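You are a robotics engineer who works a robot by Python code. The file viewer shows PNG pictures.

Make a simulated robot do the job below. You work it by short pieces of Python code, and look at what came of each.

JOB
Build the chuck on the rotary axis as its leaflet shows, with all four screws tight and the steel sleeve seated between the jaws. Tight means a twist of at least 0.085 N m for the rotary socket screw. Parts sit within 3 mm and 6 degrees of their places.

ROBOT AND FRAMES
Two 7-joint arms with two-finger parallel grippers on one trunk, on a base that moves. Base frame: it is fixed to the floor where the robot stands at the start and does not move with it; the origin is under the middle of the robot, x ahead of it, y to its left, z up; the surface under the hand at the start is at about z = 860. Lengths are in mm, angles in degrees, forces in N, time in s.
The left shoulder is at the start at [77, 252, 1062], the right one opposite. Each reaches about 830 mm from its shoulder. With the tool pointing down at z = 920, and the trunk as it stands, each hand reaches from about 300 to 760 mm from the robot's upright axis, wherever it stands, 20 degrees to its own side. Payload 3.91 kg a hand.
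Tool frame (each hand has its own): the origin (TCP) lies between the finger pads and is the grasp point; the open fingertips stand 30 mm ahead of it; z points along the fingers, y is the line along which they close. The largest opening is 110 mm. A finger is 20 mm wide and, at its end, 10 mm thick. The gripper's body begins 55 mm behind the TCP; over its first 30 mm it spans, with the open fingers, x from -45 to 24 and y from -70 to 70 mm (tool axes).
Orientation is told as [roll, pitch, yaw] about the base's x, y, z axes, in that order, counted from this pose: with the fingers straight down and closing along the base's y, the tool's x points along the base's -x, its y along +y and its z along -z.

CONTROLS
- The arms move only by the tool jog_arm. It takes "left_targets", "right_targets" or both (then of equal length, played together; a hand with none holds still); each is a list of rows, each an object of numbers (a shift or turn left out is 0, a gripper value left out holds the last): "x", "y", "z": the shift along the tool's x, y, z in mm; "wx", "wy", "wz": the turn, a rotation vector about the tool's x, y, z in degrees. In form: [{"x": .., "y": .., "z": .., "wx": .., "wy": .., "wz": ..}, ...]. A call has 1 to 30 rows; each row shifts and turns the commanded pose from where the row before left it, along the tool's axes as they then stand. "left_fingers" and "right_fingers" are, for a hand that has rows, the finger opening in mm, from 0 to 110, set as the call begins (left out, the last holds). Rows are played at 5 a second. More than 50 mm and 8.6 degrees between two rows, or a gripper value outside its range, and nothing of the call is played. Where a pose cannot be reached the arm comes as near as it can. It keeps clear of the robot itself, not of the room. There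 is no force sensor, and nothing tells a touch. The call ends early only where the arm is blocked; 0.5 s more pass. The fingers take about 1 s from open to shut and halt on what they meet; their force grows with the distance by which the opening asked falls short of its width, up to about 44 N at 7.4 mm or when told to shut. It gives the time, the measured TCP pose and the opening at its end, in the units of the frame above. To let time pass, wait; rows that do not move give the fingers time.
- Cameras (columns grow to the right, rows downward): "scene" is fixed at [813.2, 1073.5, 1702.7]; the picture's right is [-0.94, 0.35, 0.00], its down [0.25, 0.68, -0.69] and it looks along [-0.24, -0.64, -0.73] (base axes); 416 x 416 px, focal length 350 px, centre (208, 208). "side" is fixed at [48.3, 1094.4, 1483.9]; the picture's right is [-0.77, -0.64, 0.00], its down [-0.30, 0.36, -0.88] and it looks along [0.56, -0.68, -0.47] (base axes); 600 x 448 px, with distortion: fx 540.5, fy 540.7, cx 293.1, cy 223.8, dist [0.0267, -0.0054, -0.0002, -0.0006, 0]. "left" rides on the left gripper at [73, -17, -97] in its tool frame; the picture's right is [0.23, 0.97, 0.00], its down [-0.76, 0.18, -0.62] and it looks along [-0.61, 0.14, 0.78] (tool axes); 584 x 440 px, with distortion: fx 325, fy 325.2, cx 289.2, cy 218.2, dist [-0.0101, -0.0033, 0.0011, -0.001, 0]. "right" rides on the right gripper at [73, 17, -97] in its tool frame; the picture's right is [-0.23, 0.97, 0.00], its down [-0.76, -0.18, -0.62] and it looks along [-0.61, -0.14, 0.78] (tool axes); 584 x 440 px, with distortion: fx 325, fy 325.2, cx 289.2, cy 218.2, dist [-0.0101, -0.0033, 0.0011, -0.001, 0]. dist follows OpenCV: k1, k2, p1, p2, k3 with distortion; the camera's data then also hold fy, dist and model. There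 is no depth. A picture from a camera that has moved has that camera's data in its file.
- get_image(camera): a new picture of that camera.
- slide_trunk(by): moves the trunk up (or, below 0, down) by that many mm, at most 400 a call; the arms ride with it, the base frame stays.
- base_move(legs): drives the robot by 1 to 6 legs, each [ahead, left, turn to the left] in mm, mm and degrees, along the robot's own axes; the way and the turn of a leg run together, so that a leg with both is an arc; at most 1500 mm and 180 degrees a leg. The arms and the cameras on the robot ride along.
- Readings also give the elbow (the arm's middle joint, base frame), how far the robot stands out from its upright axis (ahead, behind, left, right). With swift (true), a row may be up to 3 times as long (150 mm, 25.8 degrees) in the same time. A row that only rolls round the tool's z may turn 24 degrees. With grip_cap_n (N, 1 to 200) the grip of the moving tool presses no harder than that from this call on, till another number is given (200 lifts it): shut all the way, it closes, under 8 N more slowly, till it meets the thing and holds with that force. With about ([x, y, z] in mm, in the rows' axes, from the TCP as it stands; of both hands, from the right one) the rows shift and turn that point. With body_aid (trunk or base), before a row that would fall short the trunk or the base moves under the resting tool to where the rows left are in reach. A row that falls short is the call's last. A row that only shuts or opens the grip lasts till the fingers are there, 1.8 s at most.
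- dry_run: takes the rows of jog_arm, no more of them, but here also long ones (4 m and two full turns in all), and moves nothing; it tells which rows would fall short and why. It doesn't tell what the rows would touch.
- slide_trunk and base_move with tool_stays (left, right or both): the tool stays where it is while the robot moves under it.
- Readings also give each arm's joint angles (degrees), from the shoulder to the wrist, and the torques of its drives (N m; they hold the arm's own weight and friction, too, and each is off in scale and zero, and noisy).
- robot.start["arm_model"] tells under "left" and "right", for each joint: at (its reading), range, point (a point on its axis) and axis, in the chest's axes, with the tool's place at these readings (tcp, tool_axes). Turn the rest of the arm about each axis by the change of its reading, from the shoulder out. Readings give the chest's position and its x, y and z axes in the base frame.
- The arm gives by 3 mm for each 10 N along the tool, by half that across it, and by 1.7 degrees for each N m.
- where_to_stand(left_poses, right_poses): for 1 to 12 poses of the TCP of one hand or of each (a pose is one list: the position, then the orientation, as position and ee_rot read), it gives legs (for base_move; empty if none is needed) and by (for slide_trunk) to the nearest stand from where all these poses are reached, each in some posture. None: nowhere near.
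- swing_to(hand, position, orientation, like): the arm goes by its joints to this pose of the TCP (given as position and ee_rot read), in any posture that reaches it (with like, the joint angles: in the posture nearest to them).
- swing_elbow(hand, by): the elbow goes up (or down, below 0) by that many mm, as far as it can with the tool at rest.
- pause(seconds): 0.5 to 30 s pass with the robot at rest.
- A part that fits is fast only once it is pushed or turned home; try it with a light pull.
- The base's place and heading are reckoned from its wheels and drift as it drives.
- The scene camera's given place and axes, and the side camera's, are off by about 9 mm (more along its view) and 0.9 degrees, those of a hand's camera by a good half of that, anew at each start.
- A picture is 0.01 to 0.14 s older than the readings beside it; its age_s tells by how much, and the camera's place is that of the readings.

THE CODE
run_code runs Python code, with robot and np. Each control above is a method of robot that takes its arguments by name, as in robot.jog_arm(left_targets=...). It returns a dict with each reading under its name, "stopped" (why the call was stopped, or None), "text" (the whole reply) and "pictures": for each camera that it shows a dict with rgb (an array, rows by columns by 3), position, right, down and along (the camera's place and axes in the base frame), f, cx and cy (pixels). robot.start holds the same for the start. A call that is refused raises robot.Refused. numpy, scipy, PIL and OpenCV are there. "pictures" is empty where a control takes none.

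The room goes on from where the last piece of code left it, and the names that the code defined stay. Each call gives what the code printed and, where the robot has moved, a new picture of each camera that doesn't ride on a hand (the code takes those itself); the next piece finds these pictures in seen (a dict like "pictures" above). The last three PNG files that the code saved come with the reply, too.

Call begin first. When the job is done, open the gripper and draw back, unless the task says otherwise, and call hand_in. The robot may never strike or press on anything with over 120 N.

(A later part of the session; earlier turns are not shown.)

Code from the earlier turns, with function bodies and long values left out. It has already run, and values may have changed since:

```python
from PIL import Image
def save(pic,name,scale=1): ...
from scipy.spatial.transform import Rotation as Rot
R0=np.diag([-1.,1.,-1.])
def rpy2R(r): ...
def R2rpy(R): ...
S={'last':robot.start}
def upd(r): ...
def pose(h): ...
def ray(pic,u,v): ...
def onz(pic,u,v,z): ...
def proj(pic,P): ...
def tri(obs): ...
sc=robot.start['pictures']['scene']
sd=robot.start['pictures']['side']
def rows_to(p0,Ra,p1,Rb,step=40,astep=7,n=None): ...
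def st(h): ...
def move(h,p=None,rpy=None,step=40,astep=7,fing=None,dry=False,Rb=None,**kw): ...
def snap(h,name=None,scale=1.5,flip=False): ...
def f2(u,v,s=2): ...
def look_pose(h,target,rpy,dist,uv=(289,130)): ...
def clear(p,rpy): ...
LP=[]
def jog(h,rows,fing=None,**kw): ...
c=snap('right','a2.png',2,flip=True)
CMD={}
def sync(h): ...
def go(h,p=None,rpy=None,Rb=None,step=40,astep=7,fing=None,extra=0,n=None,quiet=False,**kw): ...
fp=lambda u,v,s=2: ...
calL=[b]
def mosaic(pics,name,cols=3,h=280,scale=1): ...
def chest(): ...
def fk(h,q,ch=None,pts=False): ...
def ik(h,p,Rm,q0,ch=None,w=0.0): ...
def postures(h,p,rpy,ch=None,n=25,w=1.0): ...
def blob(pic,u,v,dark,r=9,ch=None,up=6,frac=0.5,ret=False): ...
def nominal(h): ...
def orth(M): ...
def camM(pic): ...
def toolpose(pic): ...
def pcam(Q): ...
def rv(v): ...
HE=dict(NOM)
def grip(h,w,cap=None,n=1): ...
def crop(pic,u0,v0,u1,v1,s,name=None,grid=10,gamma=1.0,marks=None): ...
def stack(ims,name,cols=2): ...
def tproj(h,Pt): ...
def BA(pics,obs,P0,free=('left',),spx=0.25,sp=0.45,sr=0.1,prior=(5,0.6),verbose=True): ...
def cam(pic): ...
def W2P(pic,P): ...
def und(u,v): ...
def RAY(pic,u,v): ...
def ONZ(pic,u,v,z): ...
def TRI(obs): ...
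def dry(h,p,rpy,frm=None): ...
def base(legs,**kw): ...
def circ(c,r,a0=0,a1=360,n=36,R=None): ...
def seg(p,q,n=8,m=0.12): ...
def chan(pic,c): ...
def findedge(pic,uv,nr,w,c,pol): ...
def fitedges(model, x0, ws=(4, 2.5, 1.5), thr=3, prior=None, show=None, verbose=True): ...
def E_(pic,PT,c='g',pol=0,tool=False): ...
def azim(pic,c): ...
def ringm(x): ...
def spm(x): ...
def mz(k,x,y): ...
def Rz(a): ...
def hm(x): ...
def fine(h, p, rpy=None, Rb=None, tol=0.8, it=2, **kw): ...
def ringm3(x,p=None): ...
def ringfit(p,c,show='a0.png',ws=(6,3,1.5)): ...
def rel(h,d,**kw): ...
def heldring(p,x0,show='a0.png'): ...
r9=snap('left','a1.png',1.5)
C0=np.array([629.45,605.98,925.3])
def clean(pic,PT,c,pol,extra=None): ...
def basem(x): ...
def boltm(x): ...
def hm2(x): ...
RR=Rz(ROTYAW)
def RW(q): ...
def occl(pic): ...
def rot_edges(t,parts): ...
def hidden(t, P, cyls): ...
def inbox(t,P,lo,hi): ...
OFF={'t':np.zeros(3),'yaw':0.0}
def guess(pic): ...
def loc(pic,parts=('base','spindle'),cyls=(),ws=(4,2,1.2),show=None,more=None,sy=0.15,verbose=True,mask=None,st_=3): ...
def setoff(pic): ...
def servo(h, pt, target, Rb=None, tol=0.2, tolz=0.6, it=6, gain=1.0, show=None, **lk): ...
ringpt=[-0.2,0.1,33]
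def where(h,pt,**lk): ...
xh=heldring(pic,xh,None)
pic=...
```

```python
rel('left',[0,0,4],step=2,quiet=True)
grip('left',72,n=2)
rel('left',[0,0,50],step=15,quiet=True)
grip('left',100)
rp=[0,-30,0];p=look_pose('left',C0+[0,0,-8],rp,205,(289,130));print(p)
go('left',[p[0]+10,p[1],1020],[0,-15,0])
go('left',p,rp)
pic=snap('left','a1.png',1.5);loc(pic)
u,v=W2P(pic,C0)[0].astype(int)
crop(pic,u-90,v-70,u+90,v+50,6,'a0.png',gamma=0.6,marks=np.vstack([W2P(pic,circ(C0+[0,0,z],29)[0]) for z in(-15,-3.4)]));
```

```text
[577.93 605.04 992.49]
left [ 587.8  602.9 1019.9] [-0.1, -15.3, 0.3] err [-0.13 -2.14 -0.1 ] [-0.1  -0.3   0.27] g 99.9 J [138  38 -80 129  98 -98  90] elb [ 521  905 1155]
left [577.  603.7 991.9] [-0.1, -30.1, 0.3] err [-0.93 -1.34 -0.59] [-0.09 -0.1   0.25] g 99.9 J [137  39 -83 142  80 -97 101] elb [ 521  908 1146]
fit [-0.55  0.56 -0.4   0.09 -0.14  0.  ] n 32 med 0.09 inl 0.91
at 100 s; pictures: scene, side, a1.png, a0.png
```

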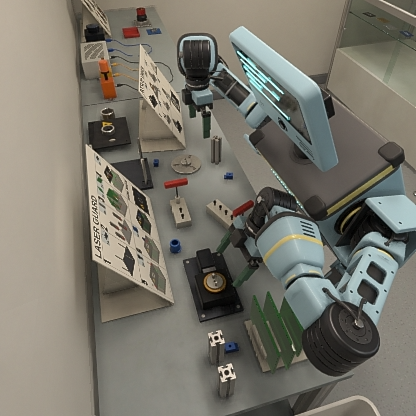

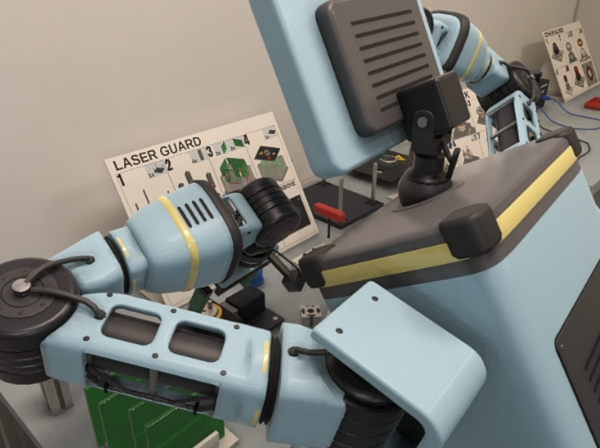

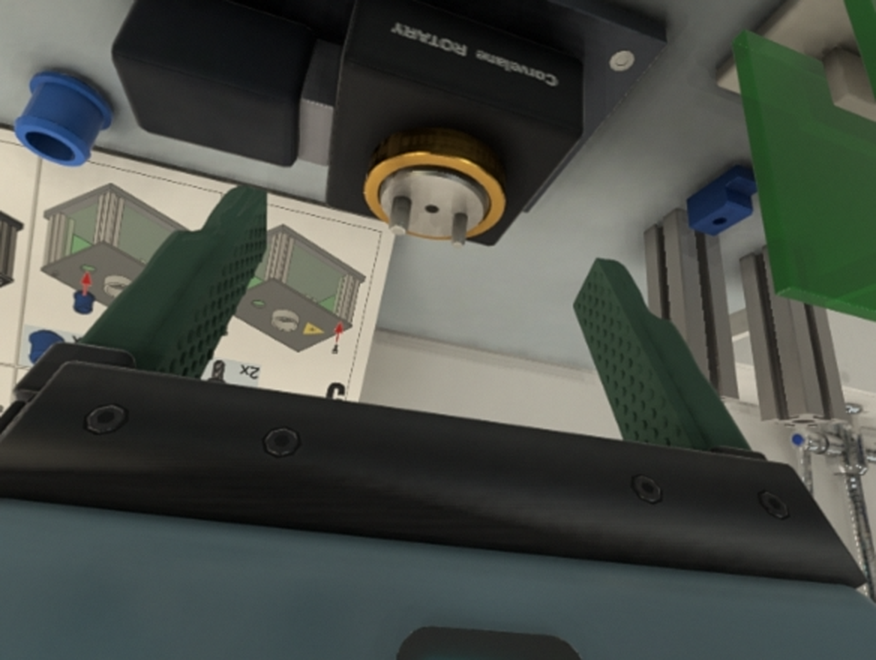

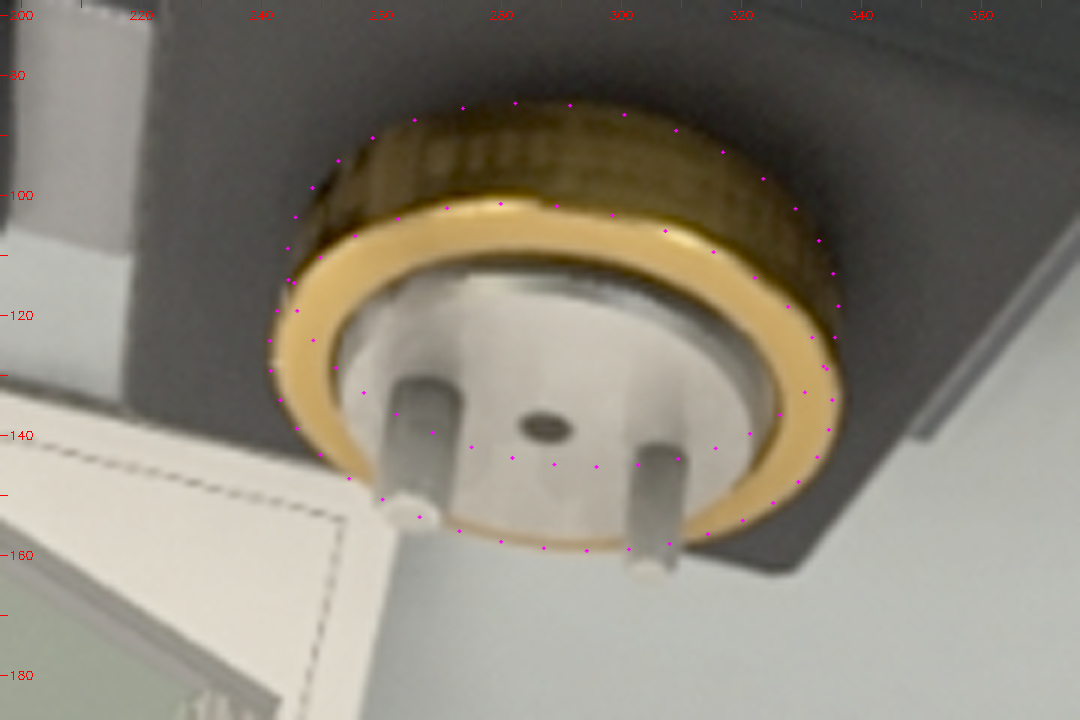

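```python
for u,v in [(318,161.3),(245,143.6),(225,138.6)]:
    print([((ONZ(pic,u,v,z)-C0)@RR)[1].round(1) for z in (907,908.5,910)])
go('left',[600,610,1030],[0,-15,0])
go('left',[610,620,1060],[0,0,0])
print(tri([(sd,414,231),(sc,187,163)]))
c2=snap('right','a0.png',2,flip=True)
```

```text
[np.float64(-44.8), np.float64(-42.5), np.float64(-40.2)]
[np.float64(-45.3), np.float64(-43.0), np.float64(-40.6)]
[np.float64(-45.2), np.float64(-42.9), np.float64(-40.5)]
left [ 599.3  609.7 1029.9] [-0.1, -14.9, 0.2] err [-0.7 -0.3 -0.1] [-0.1   0.1   0.17] g 99.9 J [138  39 -78 126  98 -99  87] elb [ 521  910 1153]
left [ 608.   620.2 1059.5] [-0.2, -0.1, 0.1] err [-2.   0.2 -0.5] [-0.2 -0.1  0.1] g 99.9 J [ 142   37  -80  112  114 -104   78] elb [ 522  902 1166]
(array([529.87,  89.99, 883.66]), [13.71, 13.71])
at 103 s; pictures: scene, side, a0.png
```

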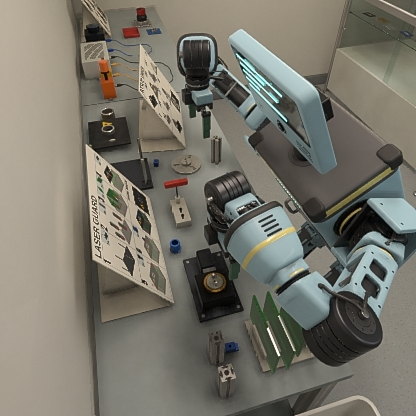

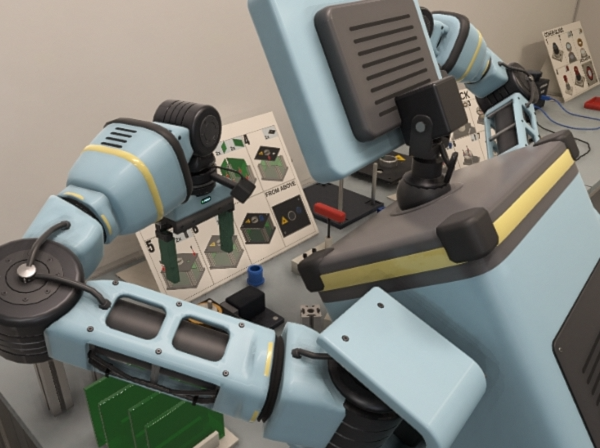

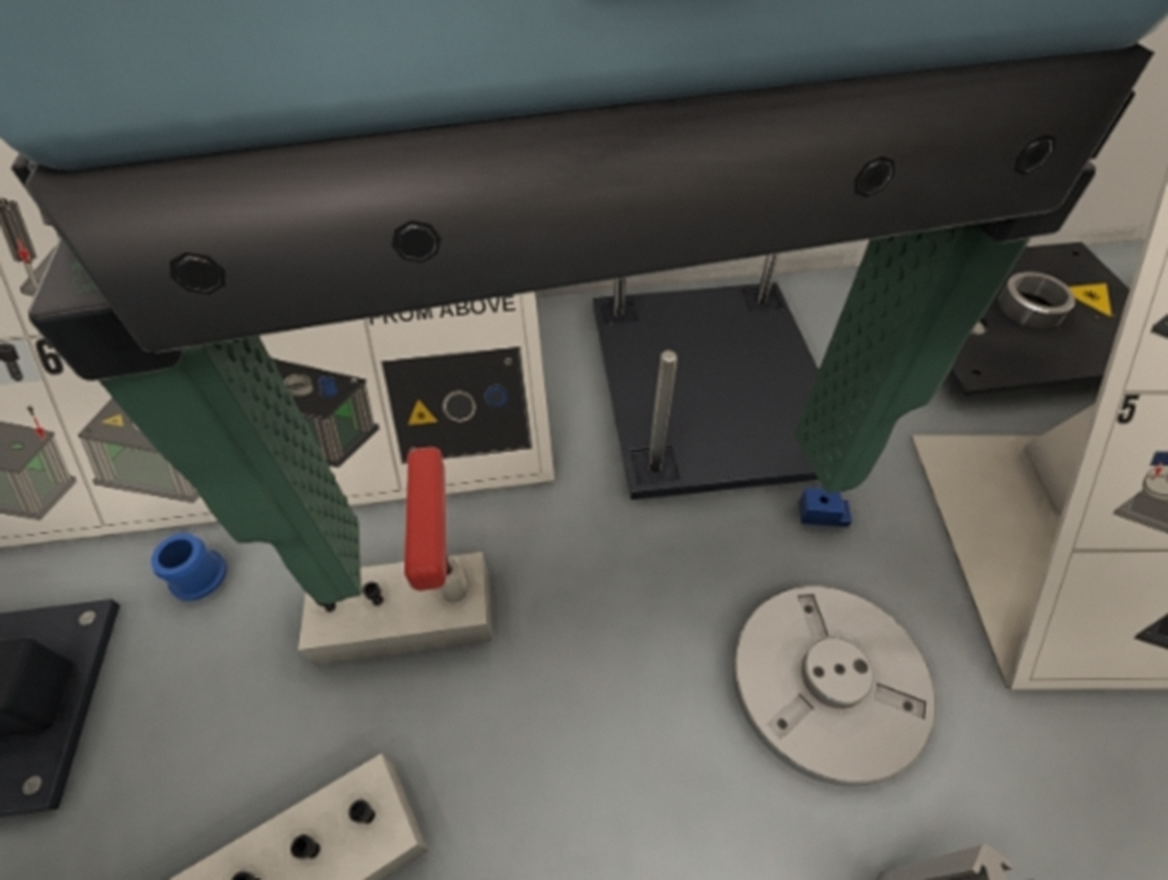

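```python
slant=pic
def hm3(x):
    out=[];a_,zt,ro=x
    C=[RW(q) for q in [(a_-ro,-(a_-ro),zt-ro),(a_-ro,a_-ro,zt-ro),(-(a_-ro),a_-ro,zt-ro),(-(a_-ro),-(a_-ro),zt-ro)]]
    for p in calL+[slant,slant,slant]:
        t,_=cam(p)
        for k in range(4):
            A_,B_=C[k],C[(k+1)%4];n_=Rz(-90)@(B_-A_);n_/=np.linalg.norm(n_)
            if (t-A_)@n_<-3:
                m_=np.cross(B_-A_,t-A_);m_/=np.linalg.norm(m_)
                if m_@n_<0: m_=-m_
                out.append(E_(p,seg(A_+ro*m_,B_+ro*m_,10,0.03),'log',1))
    return out
fitedges(hm3,[45,-16.5,3],ws=(2.5,1.5,1.2),thr=4)
crop(LP[1],270,150,335,215,12,'a0.png',grid=0);Image.open('a0.png').rotate(180).save('a0.png')
```

```text
Traceback (most recent call last):
  File "code48", line 15, in <module>
    fitedges(hm3,[45,-16.5,3],ws=(2.5,1.5,1.2),thr=4)
    ~~~~~~~~^^^^^^^^^^^^^^^^^^^^^^^^^^^^^^^^^^^^^^^^^
  File "code31", line 39, in fitedges
    s=least_squares(f,x,loss='cauchy',f_scale=0.5);x=s.x
ValueError: could not broadcast input array from shape (237,) into shape (309,)
at 103 s; pictures: none, as the robot has not moved
```

```python
def hm3(x):
    out=[];a_,zt,ro=x
    C=[RW(q) for q in [(a_-ro,-(a_-ro),zt-ro),(a_-ro,a_-ro,zt-ro),(-(a_-ro),a_-ro,zt-ro),(-(a_-ro),-(a_-ro),zt-ro)]]
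    for p in calL+[slant,slant,slant]:
        t,_=cam(p)
        for k in range(4):
            A_,B_=C[k],C[(k+1)%4];n_=Rz(-90)@(B_-A_);n_/=np.linalg.norm(n_)
            if (t-C0)@n_<35:
                m_=np.cross(B_-A_,t-A_);m_/=np.linalg.norm(m_)
                if m_@n_<0: m_=-m_
                out.append(E_(p,seg(A_+ro*m_,B_+ro*m_,10,0.03),'log',1))
    return out
fitedges(hm3,[45,-16.5,3],ws=(2.5,1.5,1.2),thr=6,prior=[1,1,1])
crop(LP[1],270,150,335,215,12,'a0.png',grid=0);Image.open('a0.png').rotate(180).save('a0.png')
```

```text
fit [ 44.26 -15.02   5.41] n 283 med 0.17 inl 0.96
at 103 s; pictures: a0.png
```

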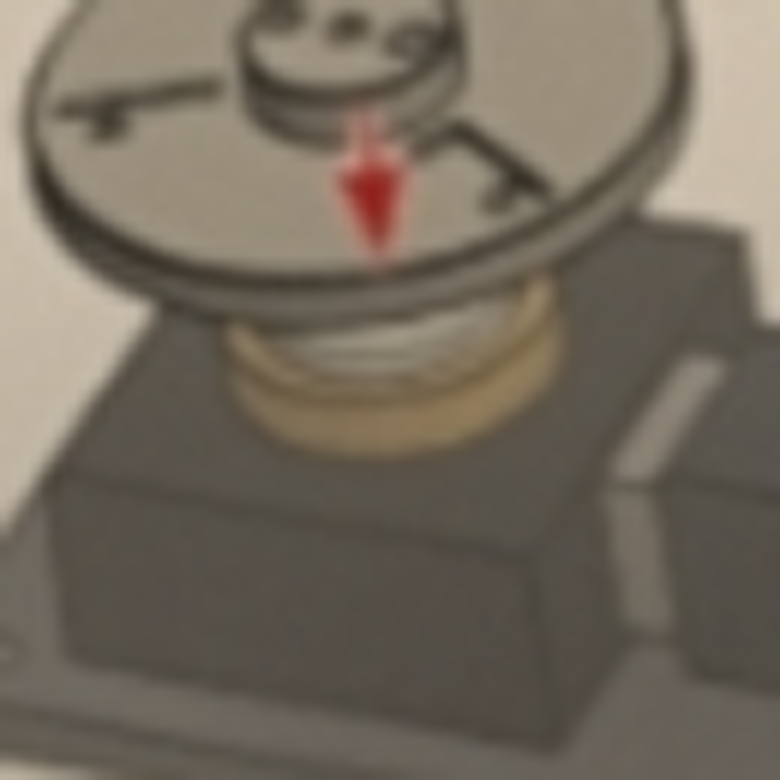

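```python
print(TRI([(c,*fp(783,553)),(c2,*fp(839,669))]), TRI([(c,*fp(411,405)),(c2,*fp(426,517))]),TRI([(c,*fp(631,280)),(c2,*fp(669,356))]))
go('left',[600,620,1070],[0,0,0])
r=base([[-80,0,0],[0,-520,0]])
st('left');st('right')
d1=snap('left','a0.png',2,flip=True)
```

```text
(array([542.23,  47.25, 882.69]), [0.5, 0.5]) (array([630.38, 254.04, 975.91]), [0.86, 0.86]) (array([716.15, 104.48, 972.16]), [1.23, 1.23])
left [ 598.   619.2 1070.2] [-0.2, -0.2, 0.1] err [-2.  -0.8  0.2] [-0.2 -0.2  0.1] g 99.9 J [ 143   37  -79  113  115 -105   80] elb [ 516  902 1168]
None [119.9, -45.6, 0.2] 108.8 []
left [530.8, 102.8, 1070.1] [-0.2, -0.1, -0.3] grip 99.9 J [143.0, 37.4, -78.6, 112.7, 115.2, -104.7, 79.5] t 108.8
right [449.4, -323.0, 1148.8] [0.3, 0.2, 0.5] grip 109.7 J [163.5, 60.3, -82.5, 119.0, 132.5, -114.9, 70.1] t 108.8
at 109 s; pictures: scene, side, a0.png
```

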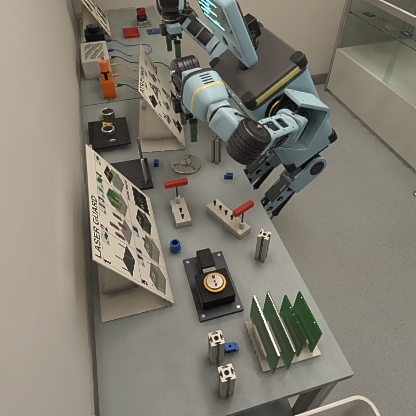

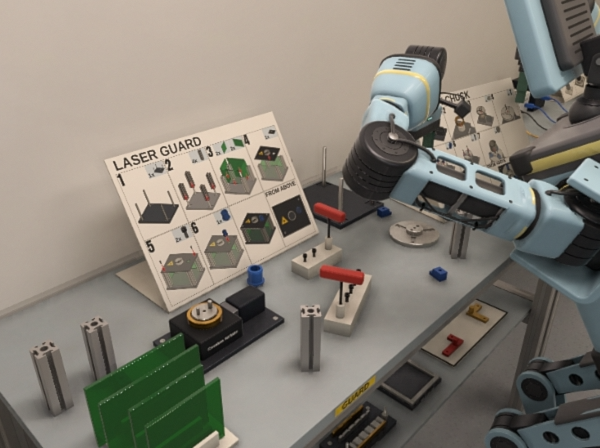

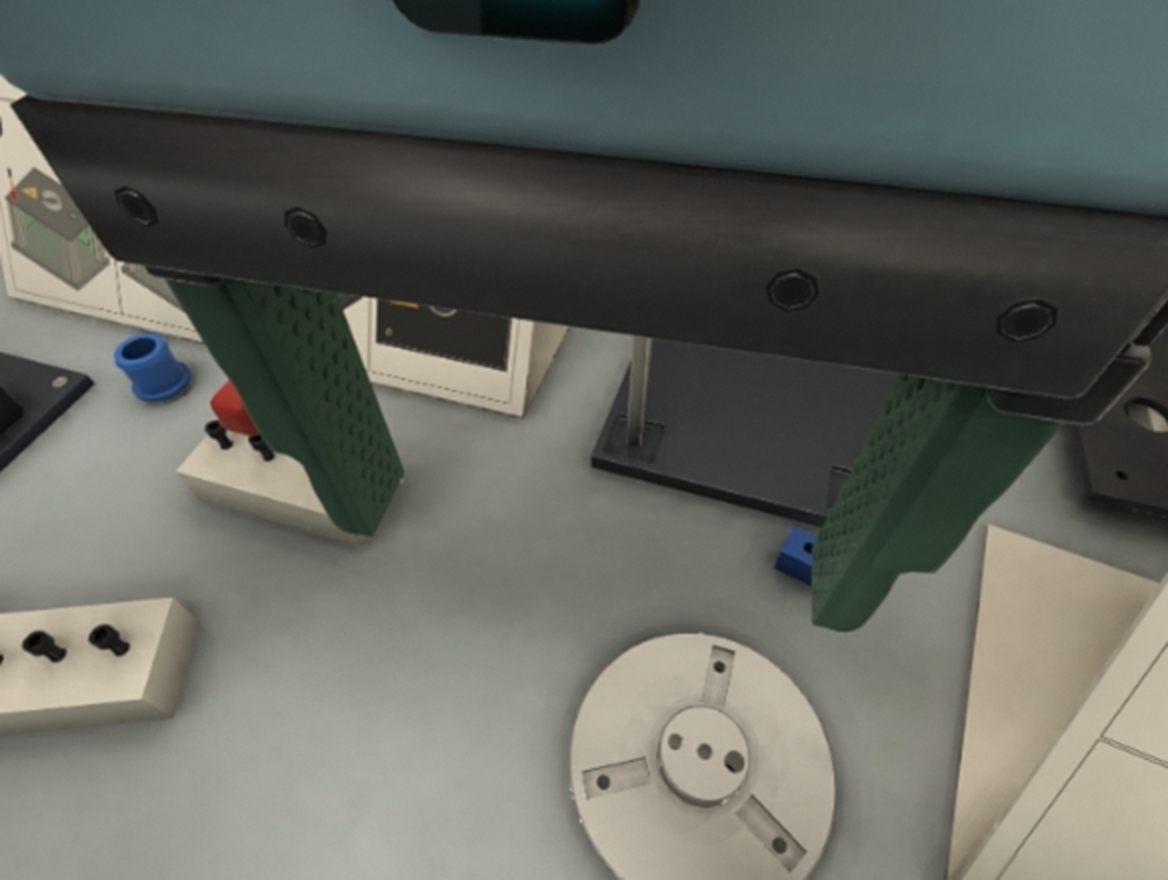

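```python
PC=ONZ(d1,*fp(705,751),882.7);print(PC, ONZ(d1,*fp(945,880),862),ONZ(d1,*fp(1168,572),1000),ONZ(d1,*fp(1168,572),950))
DV=[d1]
for rp,dist,uv,off in [([0,0,0],230,(280,125),0),([0,-15,-10],235,(270,125),0),([-12,0,-45],235,(289,120),0),([0,0,-90],230,(289,120),0)]:
    p=look_pose('left',PC,rp,dist,uv); p[1]=max(p[1],PC[1]+12); p[2]=max(p[2],1005)
    r=go('left',p,rp,extra=1)
    DV.append(snap('left'))
    if r.get('bad'): break
mosaic(DV[1:],'a0.png',2,280,1.4)
```

```text
[533.69  55.41 882.7 ] [511.3  -45.47 862.  ] [ 579.18  -60.35 1000.  ] [ 615.59 -102.93  950.  ]
left [ 517.7   68.4 1005.2] [0.1, 0.0, 0.1] err [-0.77  0.99  0.2 ] [0.1 0.  0.1] g 99.9 J [137  34 -82 118 109 -98  87] elb [ 474  371 1141]
left [ 485.5   74.4 1003.7] [0.1, -15.0, -10.1] err [-1.81  0.68 -1.3 ] [ 0.1  -0.02 -0.07] g 99.9 J [140  37 -80 135  99 -94  88] elb [ 458  387 1150]
left [ 540.    80.8 1005.1] [-12.3, 0.0, -45.4] err [-0.97  0.1   0.1 ] [-0.21  0.21 -0.4 ] g 99.9 J [129  37 -76 111 113 -98  33] elb [ 467  388 1110]
left [ 531.7   68.3 1003.6] [-0.2, 0.1, -90.0] err [-0.24  0.89 -1.4 ] [0.1 0.2 0. ] g 99.9 J [ 133   32  -78  116  106 -102   -5] elb [ 481  362 1126]
at 114 s; pictures: scene, side, a0.png
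```

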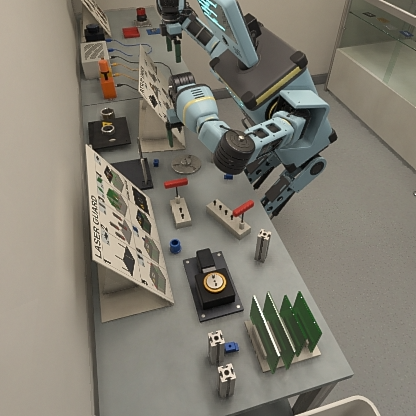

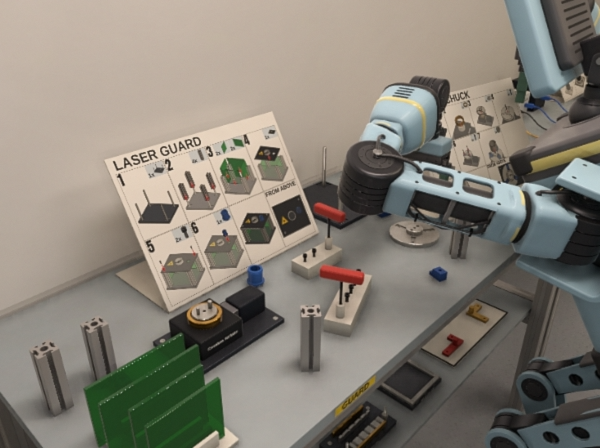

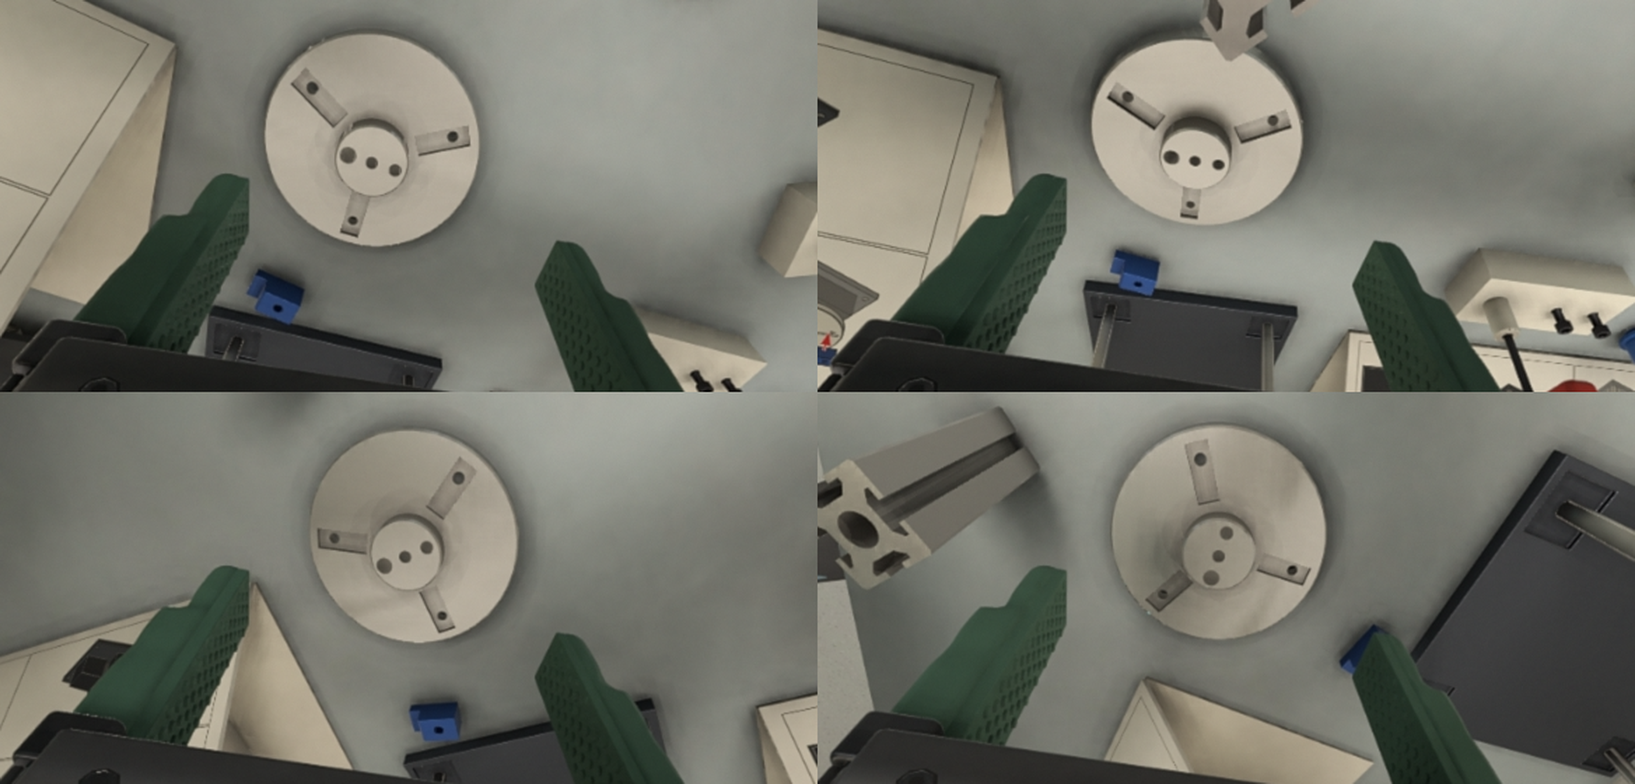

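```python
man2={1:dict(C=(371.5,163),Hb=(348,155),Hs=(395,170),S0=(352,220),S1=(452,136),S2=(312,88),JA=(278,307)),
2:dict(C=(1195,161),Hb=(1171,157),Hs=(1218,164),S0=(1190,204),S1=(1272,120),S2=(1127,97),JA=(1137,283)),
3:dict(C=(405,556),Hb=(384,565),Hs=(427,547),S0=(442,615),S1=(458,478),S2=(334,538),JA=(438,730)),
4:dict(C=(1218,556),Hb=(1211,577),Hs=(1226,533),S0=(1292,570),S1=(1200,459),S2=(1162,594))}
ob2=[]
for i,dd in man2.items():
    for k,(u,v) in dd.items():
        u=(u+.5)/1.4-.5-584*((i-1)%2);v=(v+.5)/1.4-.5-280*((i-1)//2)
        ob2.append((i,k,u,v))
for k,q in dict(C=(705,751),Hb=(734,762),Hs=(675,741),S0=(719,666),S1=(603,782),S2=(779,845)).items(): ob2.append((0,k,*fp(*q)))
Pd={k:TRI([(DV[i],u,v) for i,kk,u,v in ob2 if kk==k])[0] for k in man2[1]}
print(Pd)
def setcam(pic,dx):
    t,Rt=toolpose(pic);Rt=rv(dx[3:])@Rt;t=t+dx[:3];ht,hR=HE[pic['hand']];pic['cam']=(t+Rt@ht,Rt@hR);pic['true']=(t,Rt)
_,dd_,Pd=BA(DV,ob2,Pd,free=(),spx=0.4)
for p,dx in zip(DV,dd_): setcam(p,dx)
def PF(x): 
    Rp=Rz(x[3]); return lambda q: np.array(x[:3])+np.array(q,float)@Rp.T
def platem(x):
    # x: cx,cy,hubtop z,yaw, hubR, dplate, plateR, slotdepth, screwR, dowel, rb, rs, rc, rscrew, thick ; then 6 per view
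    F=PF(x);out=[]
    for i,p in enumerate(DV):
        setcam(p,dd_[i]+x[15+6*i:21+6*i]);A=azim(p,Pd['C'])
        out+=[E_(p,circ(F([x[9],0,0]),x[11],n=12),'g',1),E_(p,circ(F([-x[9],0,0]),x[10],n=12),'g',1),E_(p,circ(F([0,0,0]),x[12],n=12),'g',1)]
        for a_ in (-90,30,150): out.append(E_(p,circ(F(Rz(a_)@np.array([x[8],0,-x[5]-x[7]])),x[13],n=10),'g',1))
        out.append(E_(p,circ(F([0,0,-x[5]]),x[6],A+100,A+260,24),'g',-1))
        out.append(E_(p,circ(F([0,0,0]),x[4],A+100,A+260,16),'g',-1))
    return out
yw=np.degrees(np.arctan2(*(Pd['Hs']-Pd['Hb'])[1::-1]));print(yw,[ (np.round(Rz(-yw)@(Pd[k]-Pd['C']),2)) for k in Pd])
```

```text
{'C': array([533.19,  55.94, 882.39]), 'Hb': array([531.9 ,  43.59, 881.96]), 'Hs': array([534.56,  68.27, 881.91]), 'S0': array([576.05,  51.41, 867.52]), 'S1': array([515.77,  94.77, 867.65]), 'S2': array([508.11,  21.33, 868.47]), 'JA': array([640.26,  14.16, 881.98])}
rms px 0.18570562177155434 pose corr rms 0.1419565044438571 0.02158084584743964 fing [0. 0.]
he [] sd []
bad []
C [533.17  55.98 882.4 ] [0.42 0.33 1.01]
Hb [531.89  43.61 881.95] [0.43 0.36 1.02]
Hs [534.54  68.29 881.91] [0.42 0.3  1.02]
S0 [576.01  51.43 867.55] [0.61 0.37 1.16]
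S1 [515.77  94.77 867.62] [0.37 0.27 1.08]
S2 [508.11  21.31 868.42] [0.37 0.43 1.09]
JA [640.67  14.02 881.69] [1.22 0.61 1.39]
83.8833075085629 [array([0., 0., 0.]), array([-12.44,  -0.05,  -0.44]), array([12.39, -0.05, -0.48]), array([  0.04, -43.08, -14.85]), array([ 36.72,  21.43, -14.77]), array([-37.14,  21.22, -13.98]), array([ -30.27, -111.36,   -0.71])]
at 114 s; pictures: none, as the robot has not moved
```

```python
x0=np.r_[533.2,56,882,83.9,18.5,11,58,3.2,43,12.5,4.4,3.4,3.1,3,10,np.zeros(30)]
pri=np.r_[1,1,1,1,2,2,2,2,1,.3,1,1,1,1,1,np.tile([.4,.4,.4,.08,.08,.08],5)]
xp=fitedges(platem,x0,ws=(3,2,1.2),thr=4,prior=pri,show='a0.png')
```

```text
fit [533.16  55.82 882.05  84.16  17.75  10.71  55.7    3.5   42.8   12.45
   4.13   3.16   3.04   2.73  10.     0.02   0.01  -0.01  -0.04   0.03
  -0.01   0.15  -0.01  -0.24   0.     0.04  -0.01  -0.04  -0.22   0.04
   0.02   0.02  -0.02  -0.04   0.19   0.13  -0.04   0.03  -0.    -0.08
   0.06   0.05  -0.04   0.05   0.03] n 530 med 0.08 inl 0.99
at 114 s; pictures: none, as the robot has not moved
```

```python
print('post',TRI([(DV[4],860/1.4-584,528/1.4-280),(c,*fp(898,697))]))
PM=dict(hubR=17.75,dp=10.71,R=55.7,slot=14.2,sr=42.85,dw=12.45,rb=4.13,rs=3.16,rc=3.04,rsc=2.73)
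def plate_edges(c0,Rp,tc,which=('holes','slots','rim','hub')):
    F=lambda q:c0+Rp@np.array(q,float); l=Rp.T@(tc-c0);A=np.degrees(np.arctan2(l[1],l[0]));L=[]
    if 'holes' in which: L+=[(circ(F([PM['dw'],0,0]),PM['rs'],n=12,R=Rp),'g',1),(circ(F([-PM['dw'],0,0]),PM['rb'],n=12,R=Rp),'g',1),(circ(F([0,0,0]),PM['rc'],n=12,R=Rp),'g',1)]
    if 'slots' in which: L+=[(circ(F(Rz(a_)@np.array([PM['sr'],0,-PM['slot']])),PM['rsc'],n=10,R=Rp),'g',1) for a_ in (-90,30,150)]
    if 'rim' in which: L.append((circ(F([0,0,-PM['dp']]),PM['R'],A+100,A+260,24,R=Rp),'g',-1))
    if 'hub' in which: L.append((circ(F([0,0,0]),PM['hubR'],A+100,A+260,16,R=Rp),'g',-1))
    return L
def fitobj(pic,edges,c0,R0_,ws=(4,2,1.2),prior=(3,3,3,0.3,0.3,3),show=None,thr=4,useocc=True,verbose=True):
    # pose of an object in the frame of cam(pic)
    tc=cam(pic)[0];c0=np.array(c0,float);keep=[]
    for (P,T),_,_ in edges(c0,R0_,tc):
        iu=np.clip(np.round(W2P(pic,P)).astype(int),0,[583,439]);keep.append(~occl(pic)[iu[:,1],iu[:,0]] if useocc else np.ones(len(P),bool))
    loc0=[(((P-c0)@R0_)[k],(T@R0_)[k],c_,pol) for ((P,T),c_,pol),k in zip(edges(c0,R0_,tc),keep) if k.any()]
    def m(x):
        Rp=rv(x[3:])@R0_;return [E_(pic,(c0+x[:3]+P@Rp.T,T@Rp.T),c_,pol) for P,T,c_,pol in loc0]
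    x=fitedges(m,np.zeros(6),ws=ws,thr=thr,prior=prior,show=show,verbose=verbose)
    return c0+x[:3],rv(x[3:])@R0_
def intool(pic,c_,R_=None):
    t,Rc=cam(pic);ht,hR=HE[pic['hand']];Rt=Rc@hR.T;t=t-Rt@ht
    return Rt.T@(c_-t) if R_ is None else (Rt.T@(c_-t),Rt.T@R_)
def eul(R_): return Rot.from_matrix(R_).as_euler('xyz',degrees=True)
pc,pR=xp[:3].copy(),Rz(xp[3])
go('left',[pc[0],pc[1]+8,1000],[0,0,-40],fing=58)
fine('left',[pc[0],pc[1],925],[0,0,-40],step=20)
pic=snap('left','a1.png',1.5)
pc2,pR2=fitobj(pic,plate_edges,pc,pR,show='a0.png');print(pc2,eul(pR2),intool(pic,pc2))
```

```text
post (array([425.87,  76.43, 980.92]), [4.14, 4.14])
left [532.2  65.4 998.8] [0.0, -0.1, -40.0] err [-0.96  1.58 -1.2 ] [-0.06 -0.08  0.  ] g 57.6 J [136  33 -84 116 107 -97  45] elb [ 478  366 1143]
left [532.2  55.  924.4] [0.0, 0.0, -40.0] err [-0.96 -0.82 -0.6 ] cmd [ 0.18 -2.12  0.88] g 57.6 J [128  32 -88 119  97 -92  47]
fit [-0.38 -0.21  0.07  0.04  0.03 -0.09] n 93 med 0.09 inl 1.0
[532.78  55.62 882.12] [ 0.04 -0.04 84.07] [ 0.14  0.96 43.06]
at 119 s; pictures: scene, side, a1.png, a0.png
```

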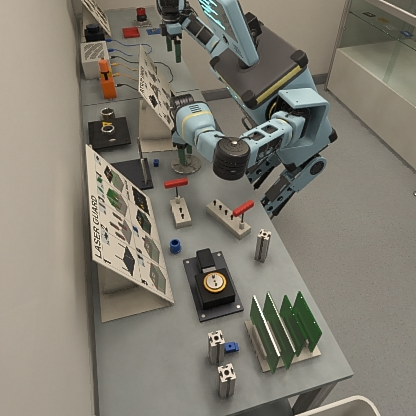

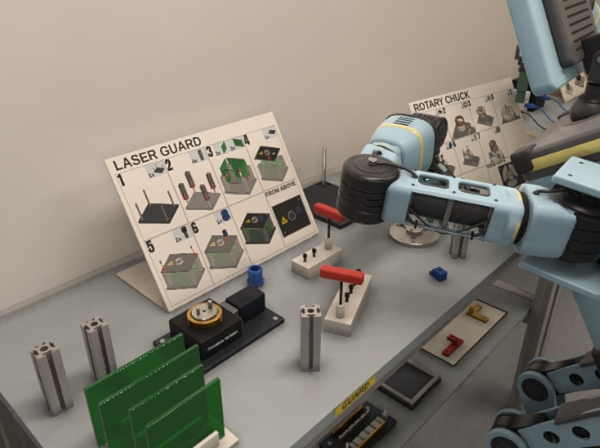

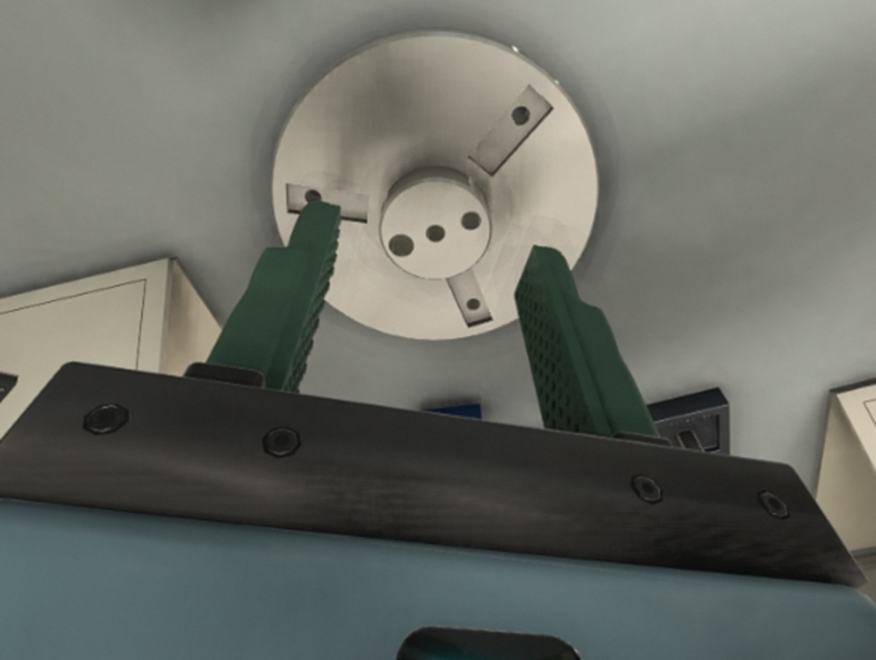

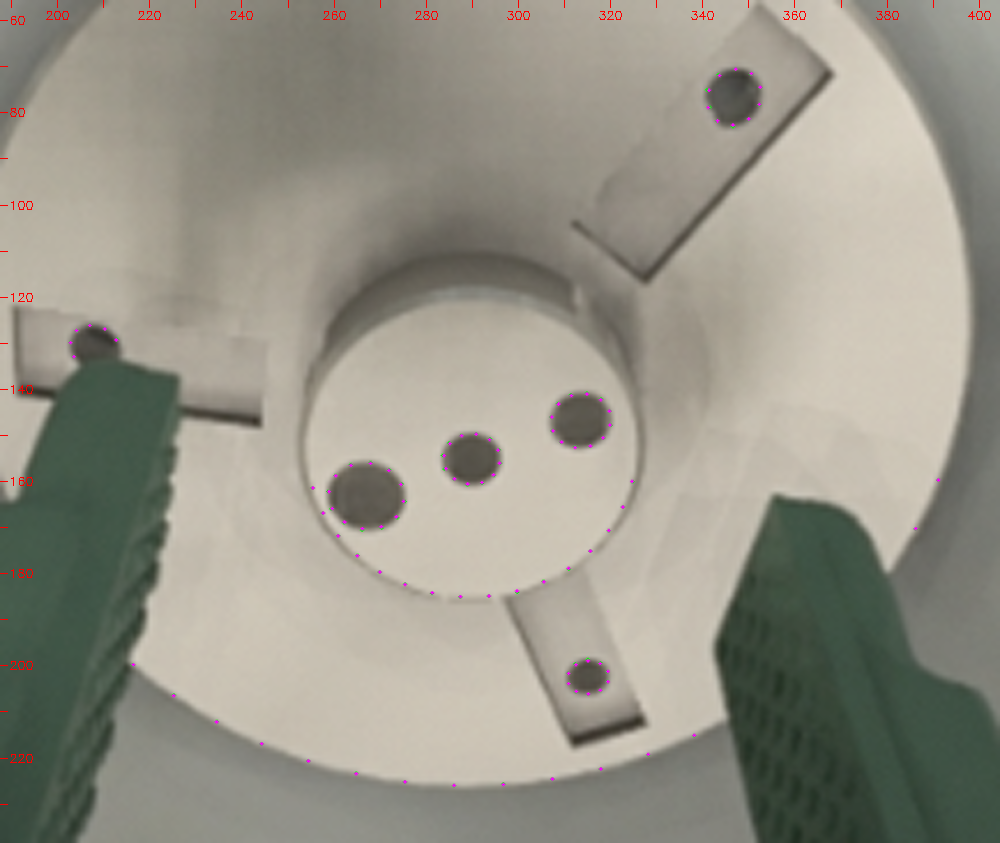

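```python
platepic=pic;platepose=(pc2,pR2)
for q in [(352.3,56.5),(368,71.5),(327.5,116.5),(311.5,104)]: print(Rz(-30)@pR2.T@(ONZ(pic,*q,pc2[2]-10.4)-pc2))
def relt(h,d,**kw): return go(h,CMD[h][0]+CMD[h][1]@np.array(d,float),**kw)
relt('left',[0.1,0.9,19],step=8,extra=1)
pic=snap('left');pc2,pR2=fitobj(pic,plate_edges,pc2,pR2);e=intool(pic,pc2);print(e)
relt('left',[e[0],e[1]*0.7,e[2]-20.8],step=8,extra=1)
pic=snap('left');pc2,pR2=fitobj(pic,plate_edges,pc2,pR2);e=intool(pic,pc2);print(e)
print(grip('left',0,cap=200))
rel('left',[0,0,15],step=5,extra=1)
pic=snap('left','a1.png',1.5)
def held(pic,edges,ct,Rt_,**kw):
    t,Rc=cam(pic);ht,hR=HE[pic['hand']];Rt=Rc@hR.T;t=t-Rt@ht
    c_,R_=fitobj(pic,edges,t+Rt@ct,Rt@Rt_,**kw);ct,Rt_=intool(pic,c_,R_)
    print('held',ct,eul(R0@Rt_));return ct,Rt_
hp=held(pic,plate_edges,np.array([0,0,21.]),intool(platepic,*platepose)[1],prior=(3,3,3,2,2,3),show='a0.png')
```

```text
[ 50.84   5.35 -10.45]
[ 50.88  -4.74 -10.45]
[ 23.88  -4.74 -10.42]
[ 23.62   5.52 -10.42]
left [533.8  56.3 907. ] [0.0, 0.0, -40.0] err [-0.04  1.84  0.12] [0. 0. 0.] g 57.6 J [128  32 -91 119  96 -90  47] elb [ 486  359 1096]
fit [ 0.66  0.85 -0.38  0.13  0.04  0.09] n 91 med 0.16 inl 0.99
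[ 0.1   0.13 25.38]
left [533.7  55.8 901.1] [0.0, 0.0, -40.0] err [-0.12  1.21 -1.2 ] [0. 0. 0.] g 57.6 J [128  32 -91 119  95 -89  47] elb [ 487  360 1091]
fit [ 0.58 -0.38 -1.01 -0.05 -0.02 -0.01] n 90 med 0.16 inl 0.99
[ 0.86 -0.14 20.39]
36.9
left [533.6  56.  916.9] [-0.1, 0.0, -40.0] err [-0.22  1.41 -0.4 ] [-0.08  0.06  0.  ] g 36.9 J [129  32 -90 119  97 -91  46] elb [ 486  363 1101]
fit [-0.53  0.46  0.54  0.11 -0.03  0.1 ] n 93 med 0.17 inl 0.99
held [ 0.7   0.01 20.46] [  0.02  -0.17 124.19]
at 122 s; pictures: scene, side, a1.png, a0.png
```

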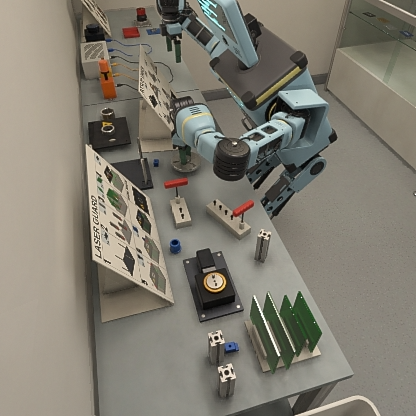

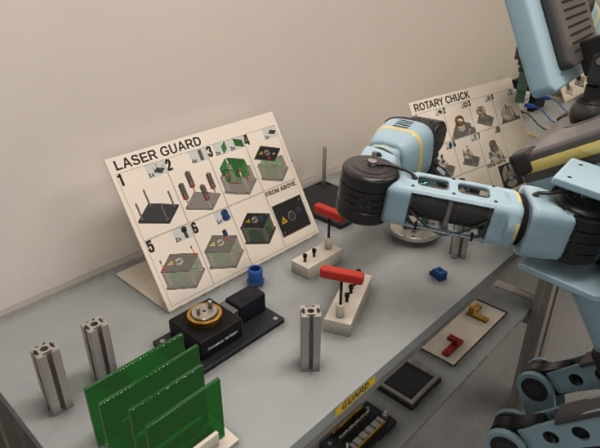

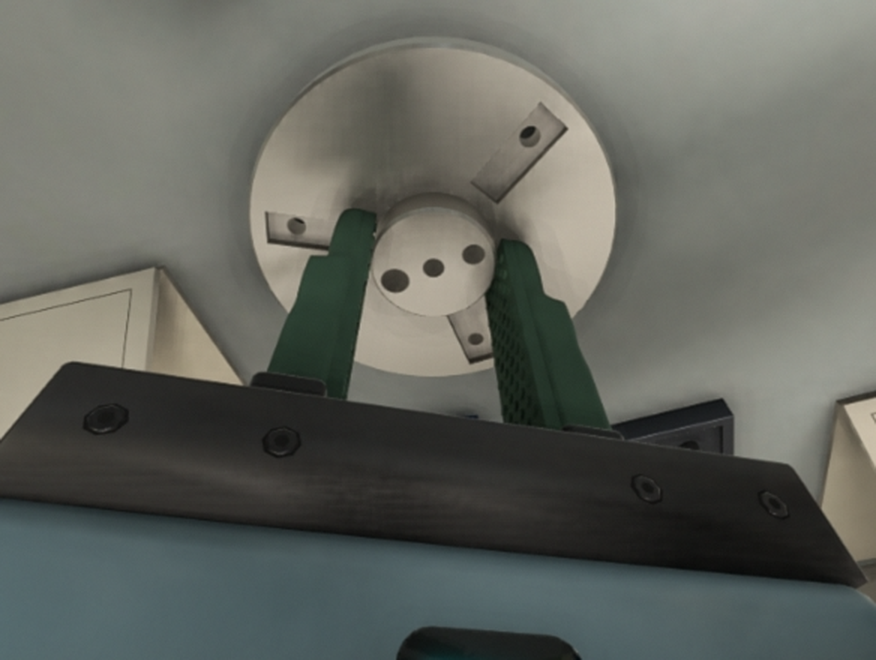

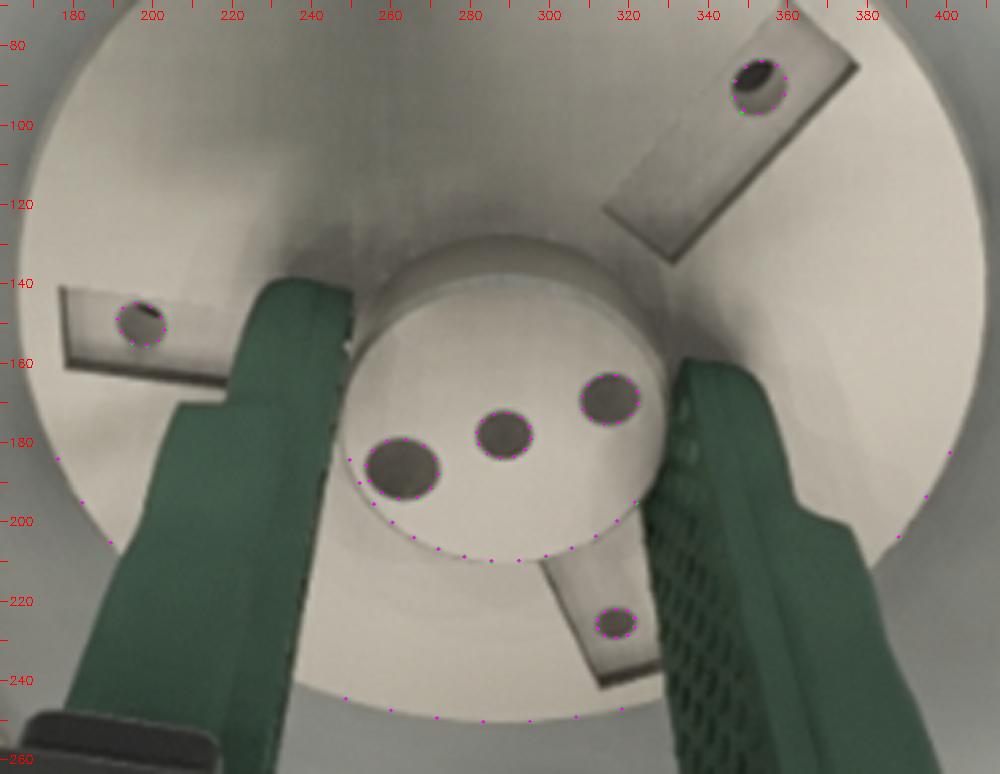

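```python
go('left',[545,65,1000],[0,0,-40],step=15)
go('left',[560,110,1065],[0,0,-40],step=20)
cp,cR=chest();bx=np.array(S['last']['robot x, y, heading'])
for B in [(100,330),(100,400),(60,360)]:
    ch=(cp+np.array([B[0]-bx[0],B[1]-bx[1],0]),cR);print(B)
    for P in [(629,606,970),(629,606,1060),(505,280,925),(470,440,1000),(470,440,1060),(649,761,895)]:
        q,e=ik('left',np.array(P,float),rpy2R([0,0,0]),np.array(S['last']['left_joint angles']),ch,w=1)
        print('  ',P,np.round(q),round(e,1),np.round(fk('left',q,ch,True)[2][3]))
```

```text
left [ 543.8   67.1 1000. ] [-0.1, 0.0, -40.0] err [-1.2  2.1  0. ] [-0.08  0.06  0.  ] g 36.9 J [136  32 -84 114 106 -98  43] elb [ 479  364 1141]
left [ 558.8  110.9 1064.8] [-0.1, 0.0, -40.0] err [-1.2  0.9 -0.2] [-0.08  0.06  0.  ] g 36.9 J [ 143   37  -83  108  113 -103   34] elb [ 450  386 1176]
(100, 330)
   (629, 606, 970) [140.  48. -99.  97. 102. -93.  48.] 0.0 [ 402.  814. 1138.]
   (629, 606, 1060) [ 150.   45.  -99.   90.  110. -101.   45.] 0.0 [ 398.  800. 1183.]
   (505, 280, 925) [135.   5. -95. 101. 102. -84.  94.] 0.0 [ 497.  588. 1139.]
   (470, 440, 1000) [142.  34. -88. 124. 112. -91.  90.] 0.0 [ 443.  747. 1171.]
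   (470, 440, 1060) [148.  33. -84. 119. 119. -97.  88.] 0.0 [ 434.  742. 1199.]
   (649, 761, 895) [129.  60. -98.  86.  94. -89.  24.] 0.0 [ 357.  860. 1088.]
(100, 400)
   (629, 606, 970) [139.  39. -98.  97. 104. -91.  56.] 0.0 [ 433.  844. 1146.]
   (629, 606, 1060) [149.  37. -97.  90. 111. -99.  53.] 0.0 [ 425.  830. 1192.]
   (505, 280, 925) [134.  -7. -94.  88. 102. -85.  93.] 0.0 [ 491.  588. 1133.]
   (470, 440, 1000) [142.  21. -88. 117. 111. -90.  95.] 0.0 [ 471.  749. 1179.]
   (470, 440, 1060) [147.  21. -83. 111. 118. -95.  93.] 0.0 [ 459.  746. 1208.]
   (649, 761, 895) [130.  55. -98.  91.  95. -88.  35.] 0.0 [ 380.  913. 1093.]
(60, 360)
   (629, 606, 970) [ 139.   40. -100.   87.  103.  -92.   46.] 0.0 [ 394.  805. 1143.]
   (629, 606, 1060) [ 149.   36. -101.   79.  110.  -99.   42.] 0.0 [ 387.  789. 1191.]
   (505, 280, 925) [134.  -0. -95.  88. 102. -85.  86.] 0.0 [ 457.  584. 1134.]
   (470, 440, 1000) [142.  28. -90. 114. 110. -91.  86.] 0.0 [ 419.  744. 1174.]
   (470, 440, 1060) [148.  27. -87. 109. 117. -96.  83.] 0.0 [ 409.  739. 1203.]
   (649, 761, 895) [129.  52. -99.  77.  95. -88.  24.] 0.0 [ 356.  859. 1092.]
at 125 s; pictures: scene, side
```

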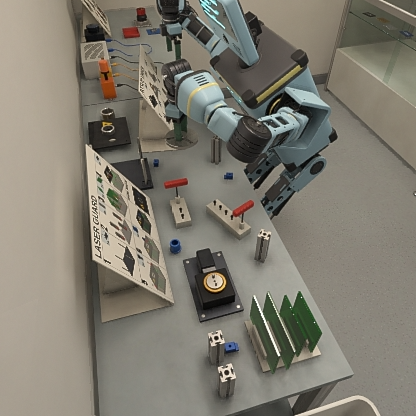

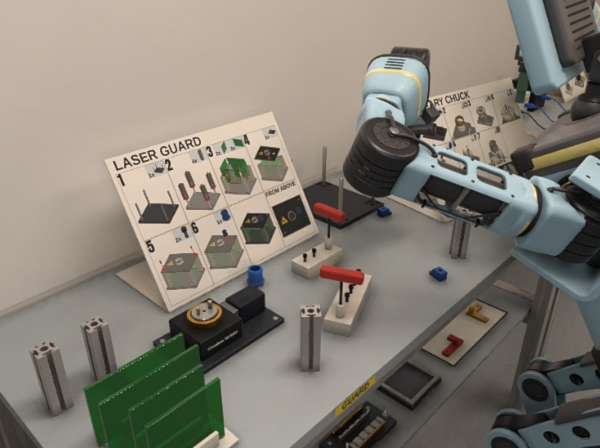

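```python
r=base([[-18,380,0]])
st('left')
go('left',[585,600,1040],[0,0,-38],step=20)
pic=snap('left','a1.png',1.5)
hp=held(pic,plate_edges,*hp,prior=(3,3,3,2,2,3))
```

```text
None [95.2, 326.6, 0.2] 129.5 []
left [539.0, 482.8, 1065.9] [0.1, 0.0, -40.3] grip 36.9 J [143.3, 37.4, -83.1, 108.2, 113.0, -102.9, 34.0] t 129.5
left [ 585.7  601.2 1038.5] [-0.2, 0.1, -37.8] err [ 0.7  1.2 -1.5] [-0.1  0.2  0.2] g 36.9 J [ 138   51  -83  103  105 -106   17] elb [ 393  825 1135]
fit [ 0.13 -0.06 -0.22 -0.08  0.01 -0.06] n 93 med 0.16 inl 0.97
held [ 0.56  0.04 20.68] [  0.03  -0.08 124.13]
at 131 s; pictures: scene, side, a1.png
```

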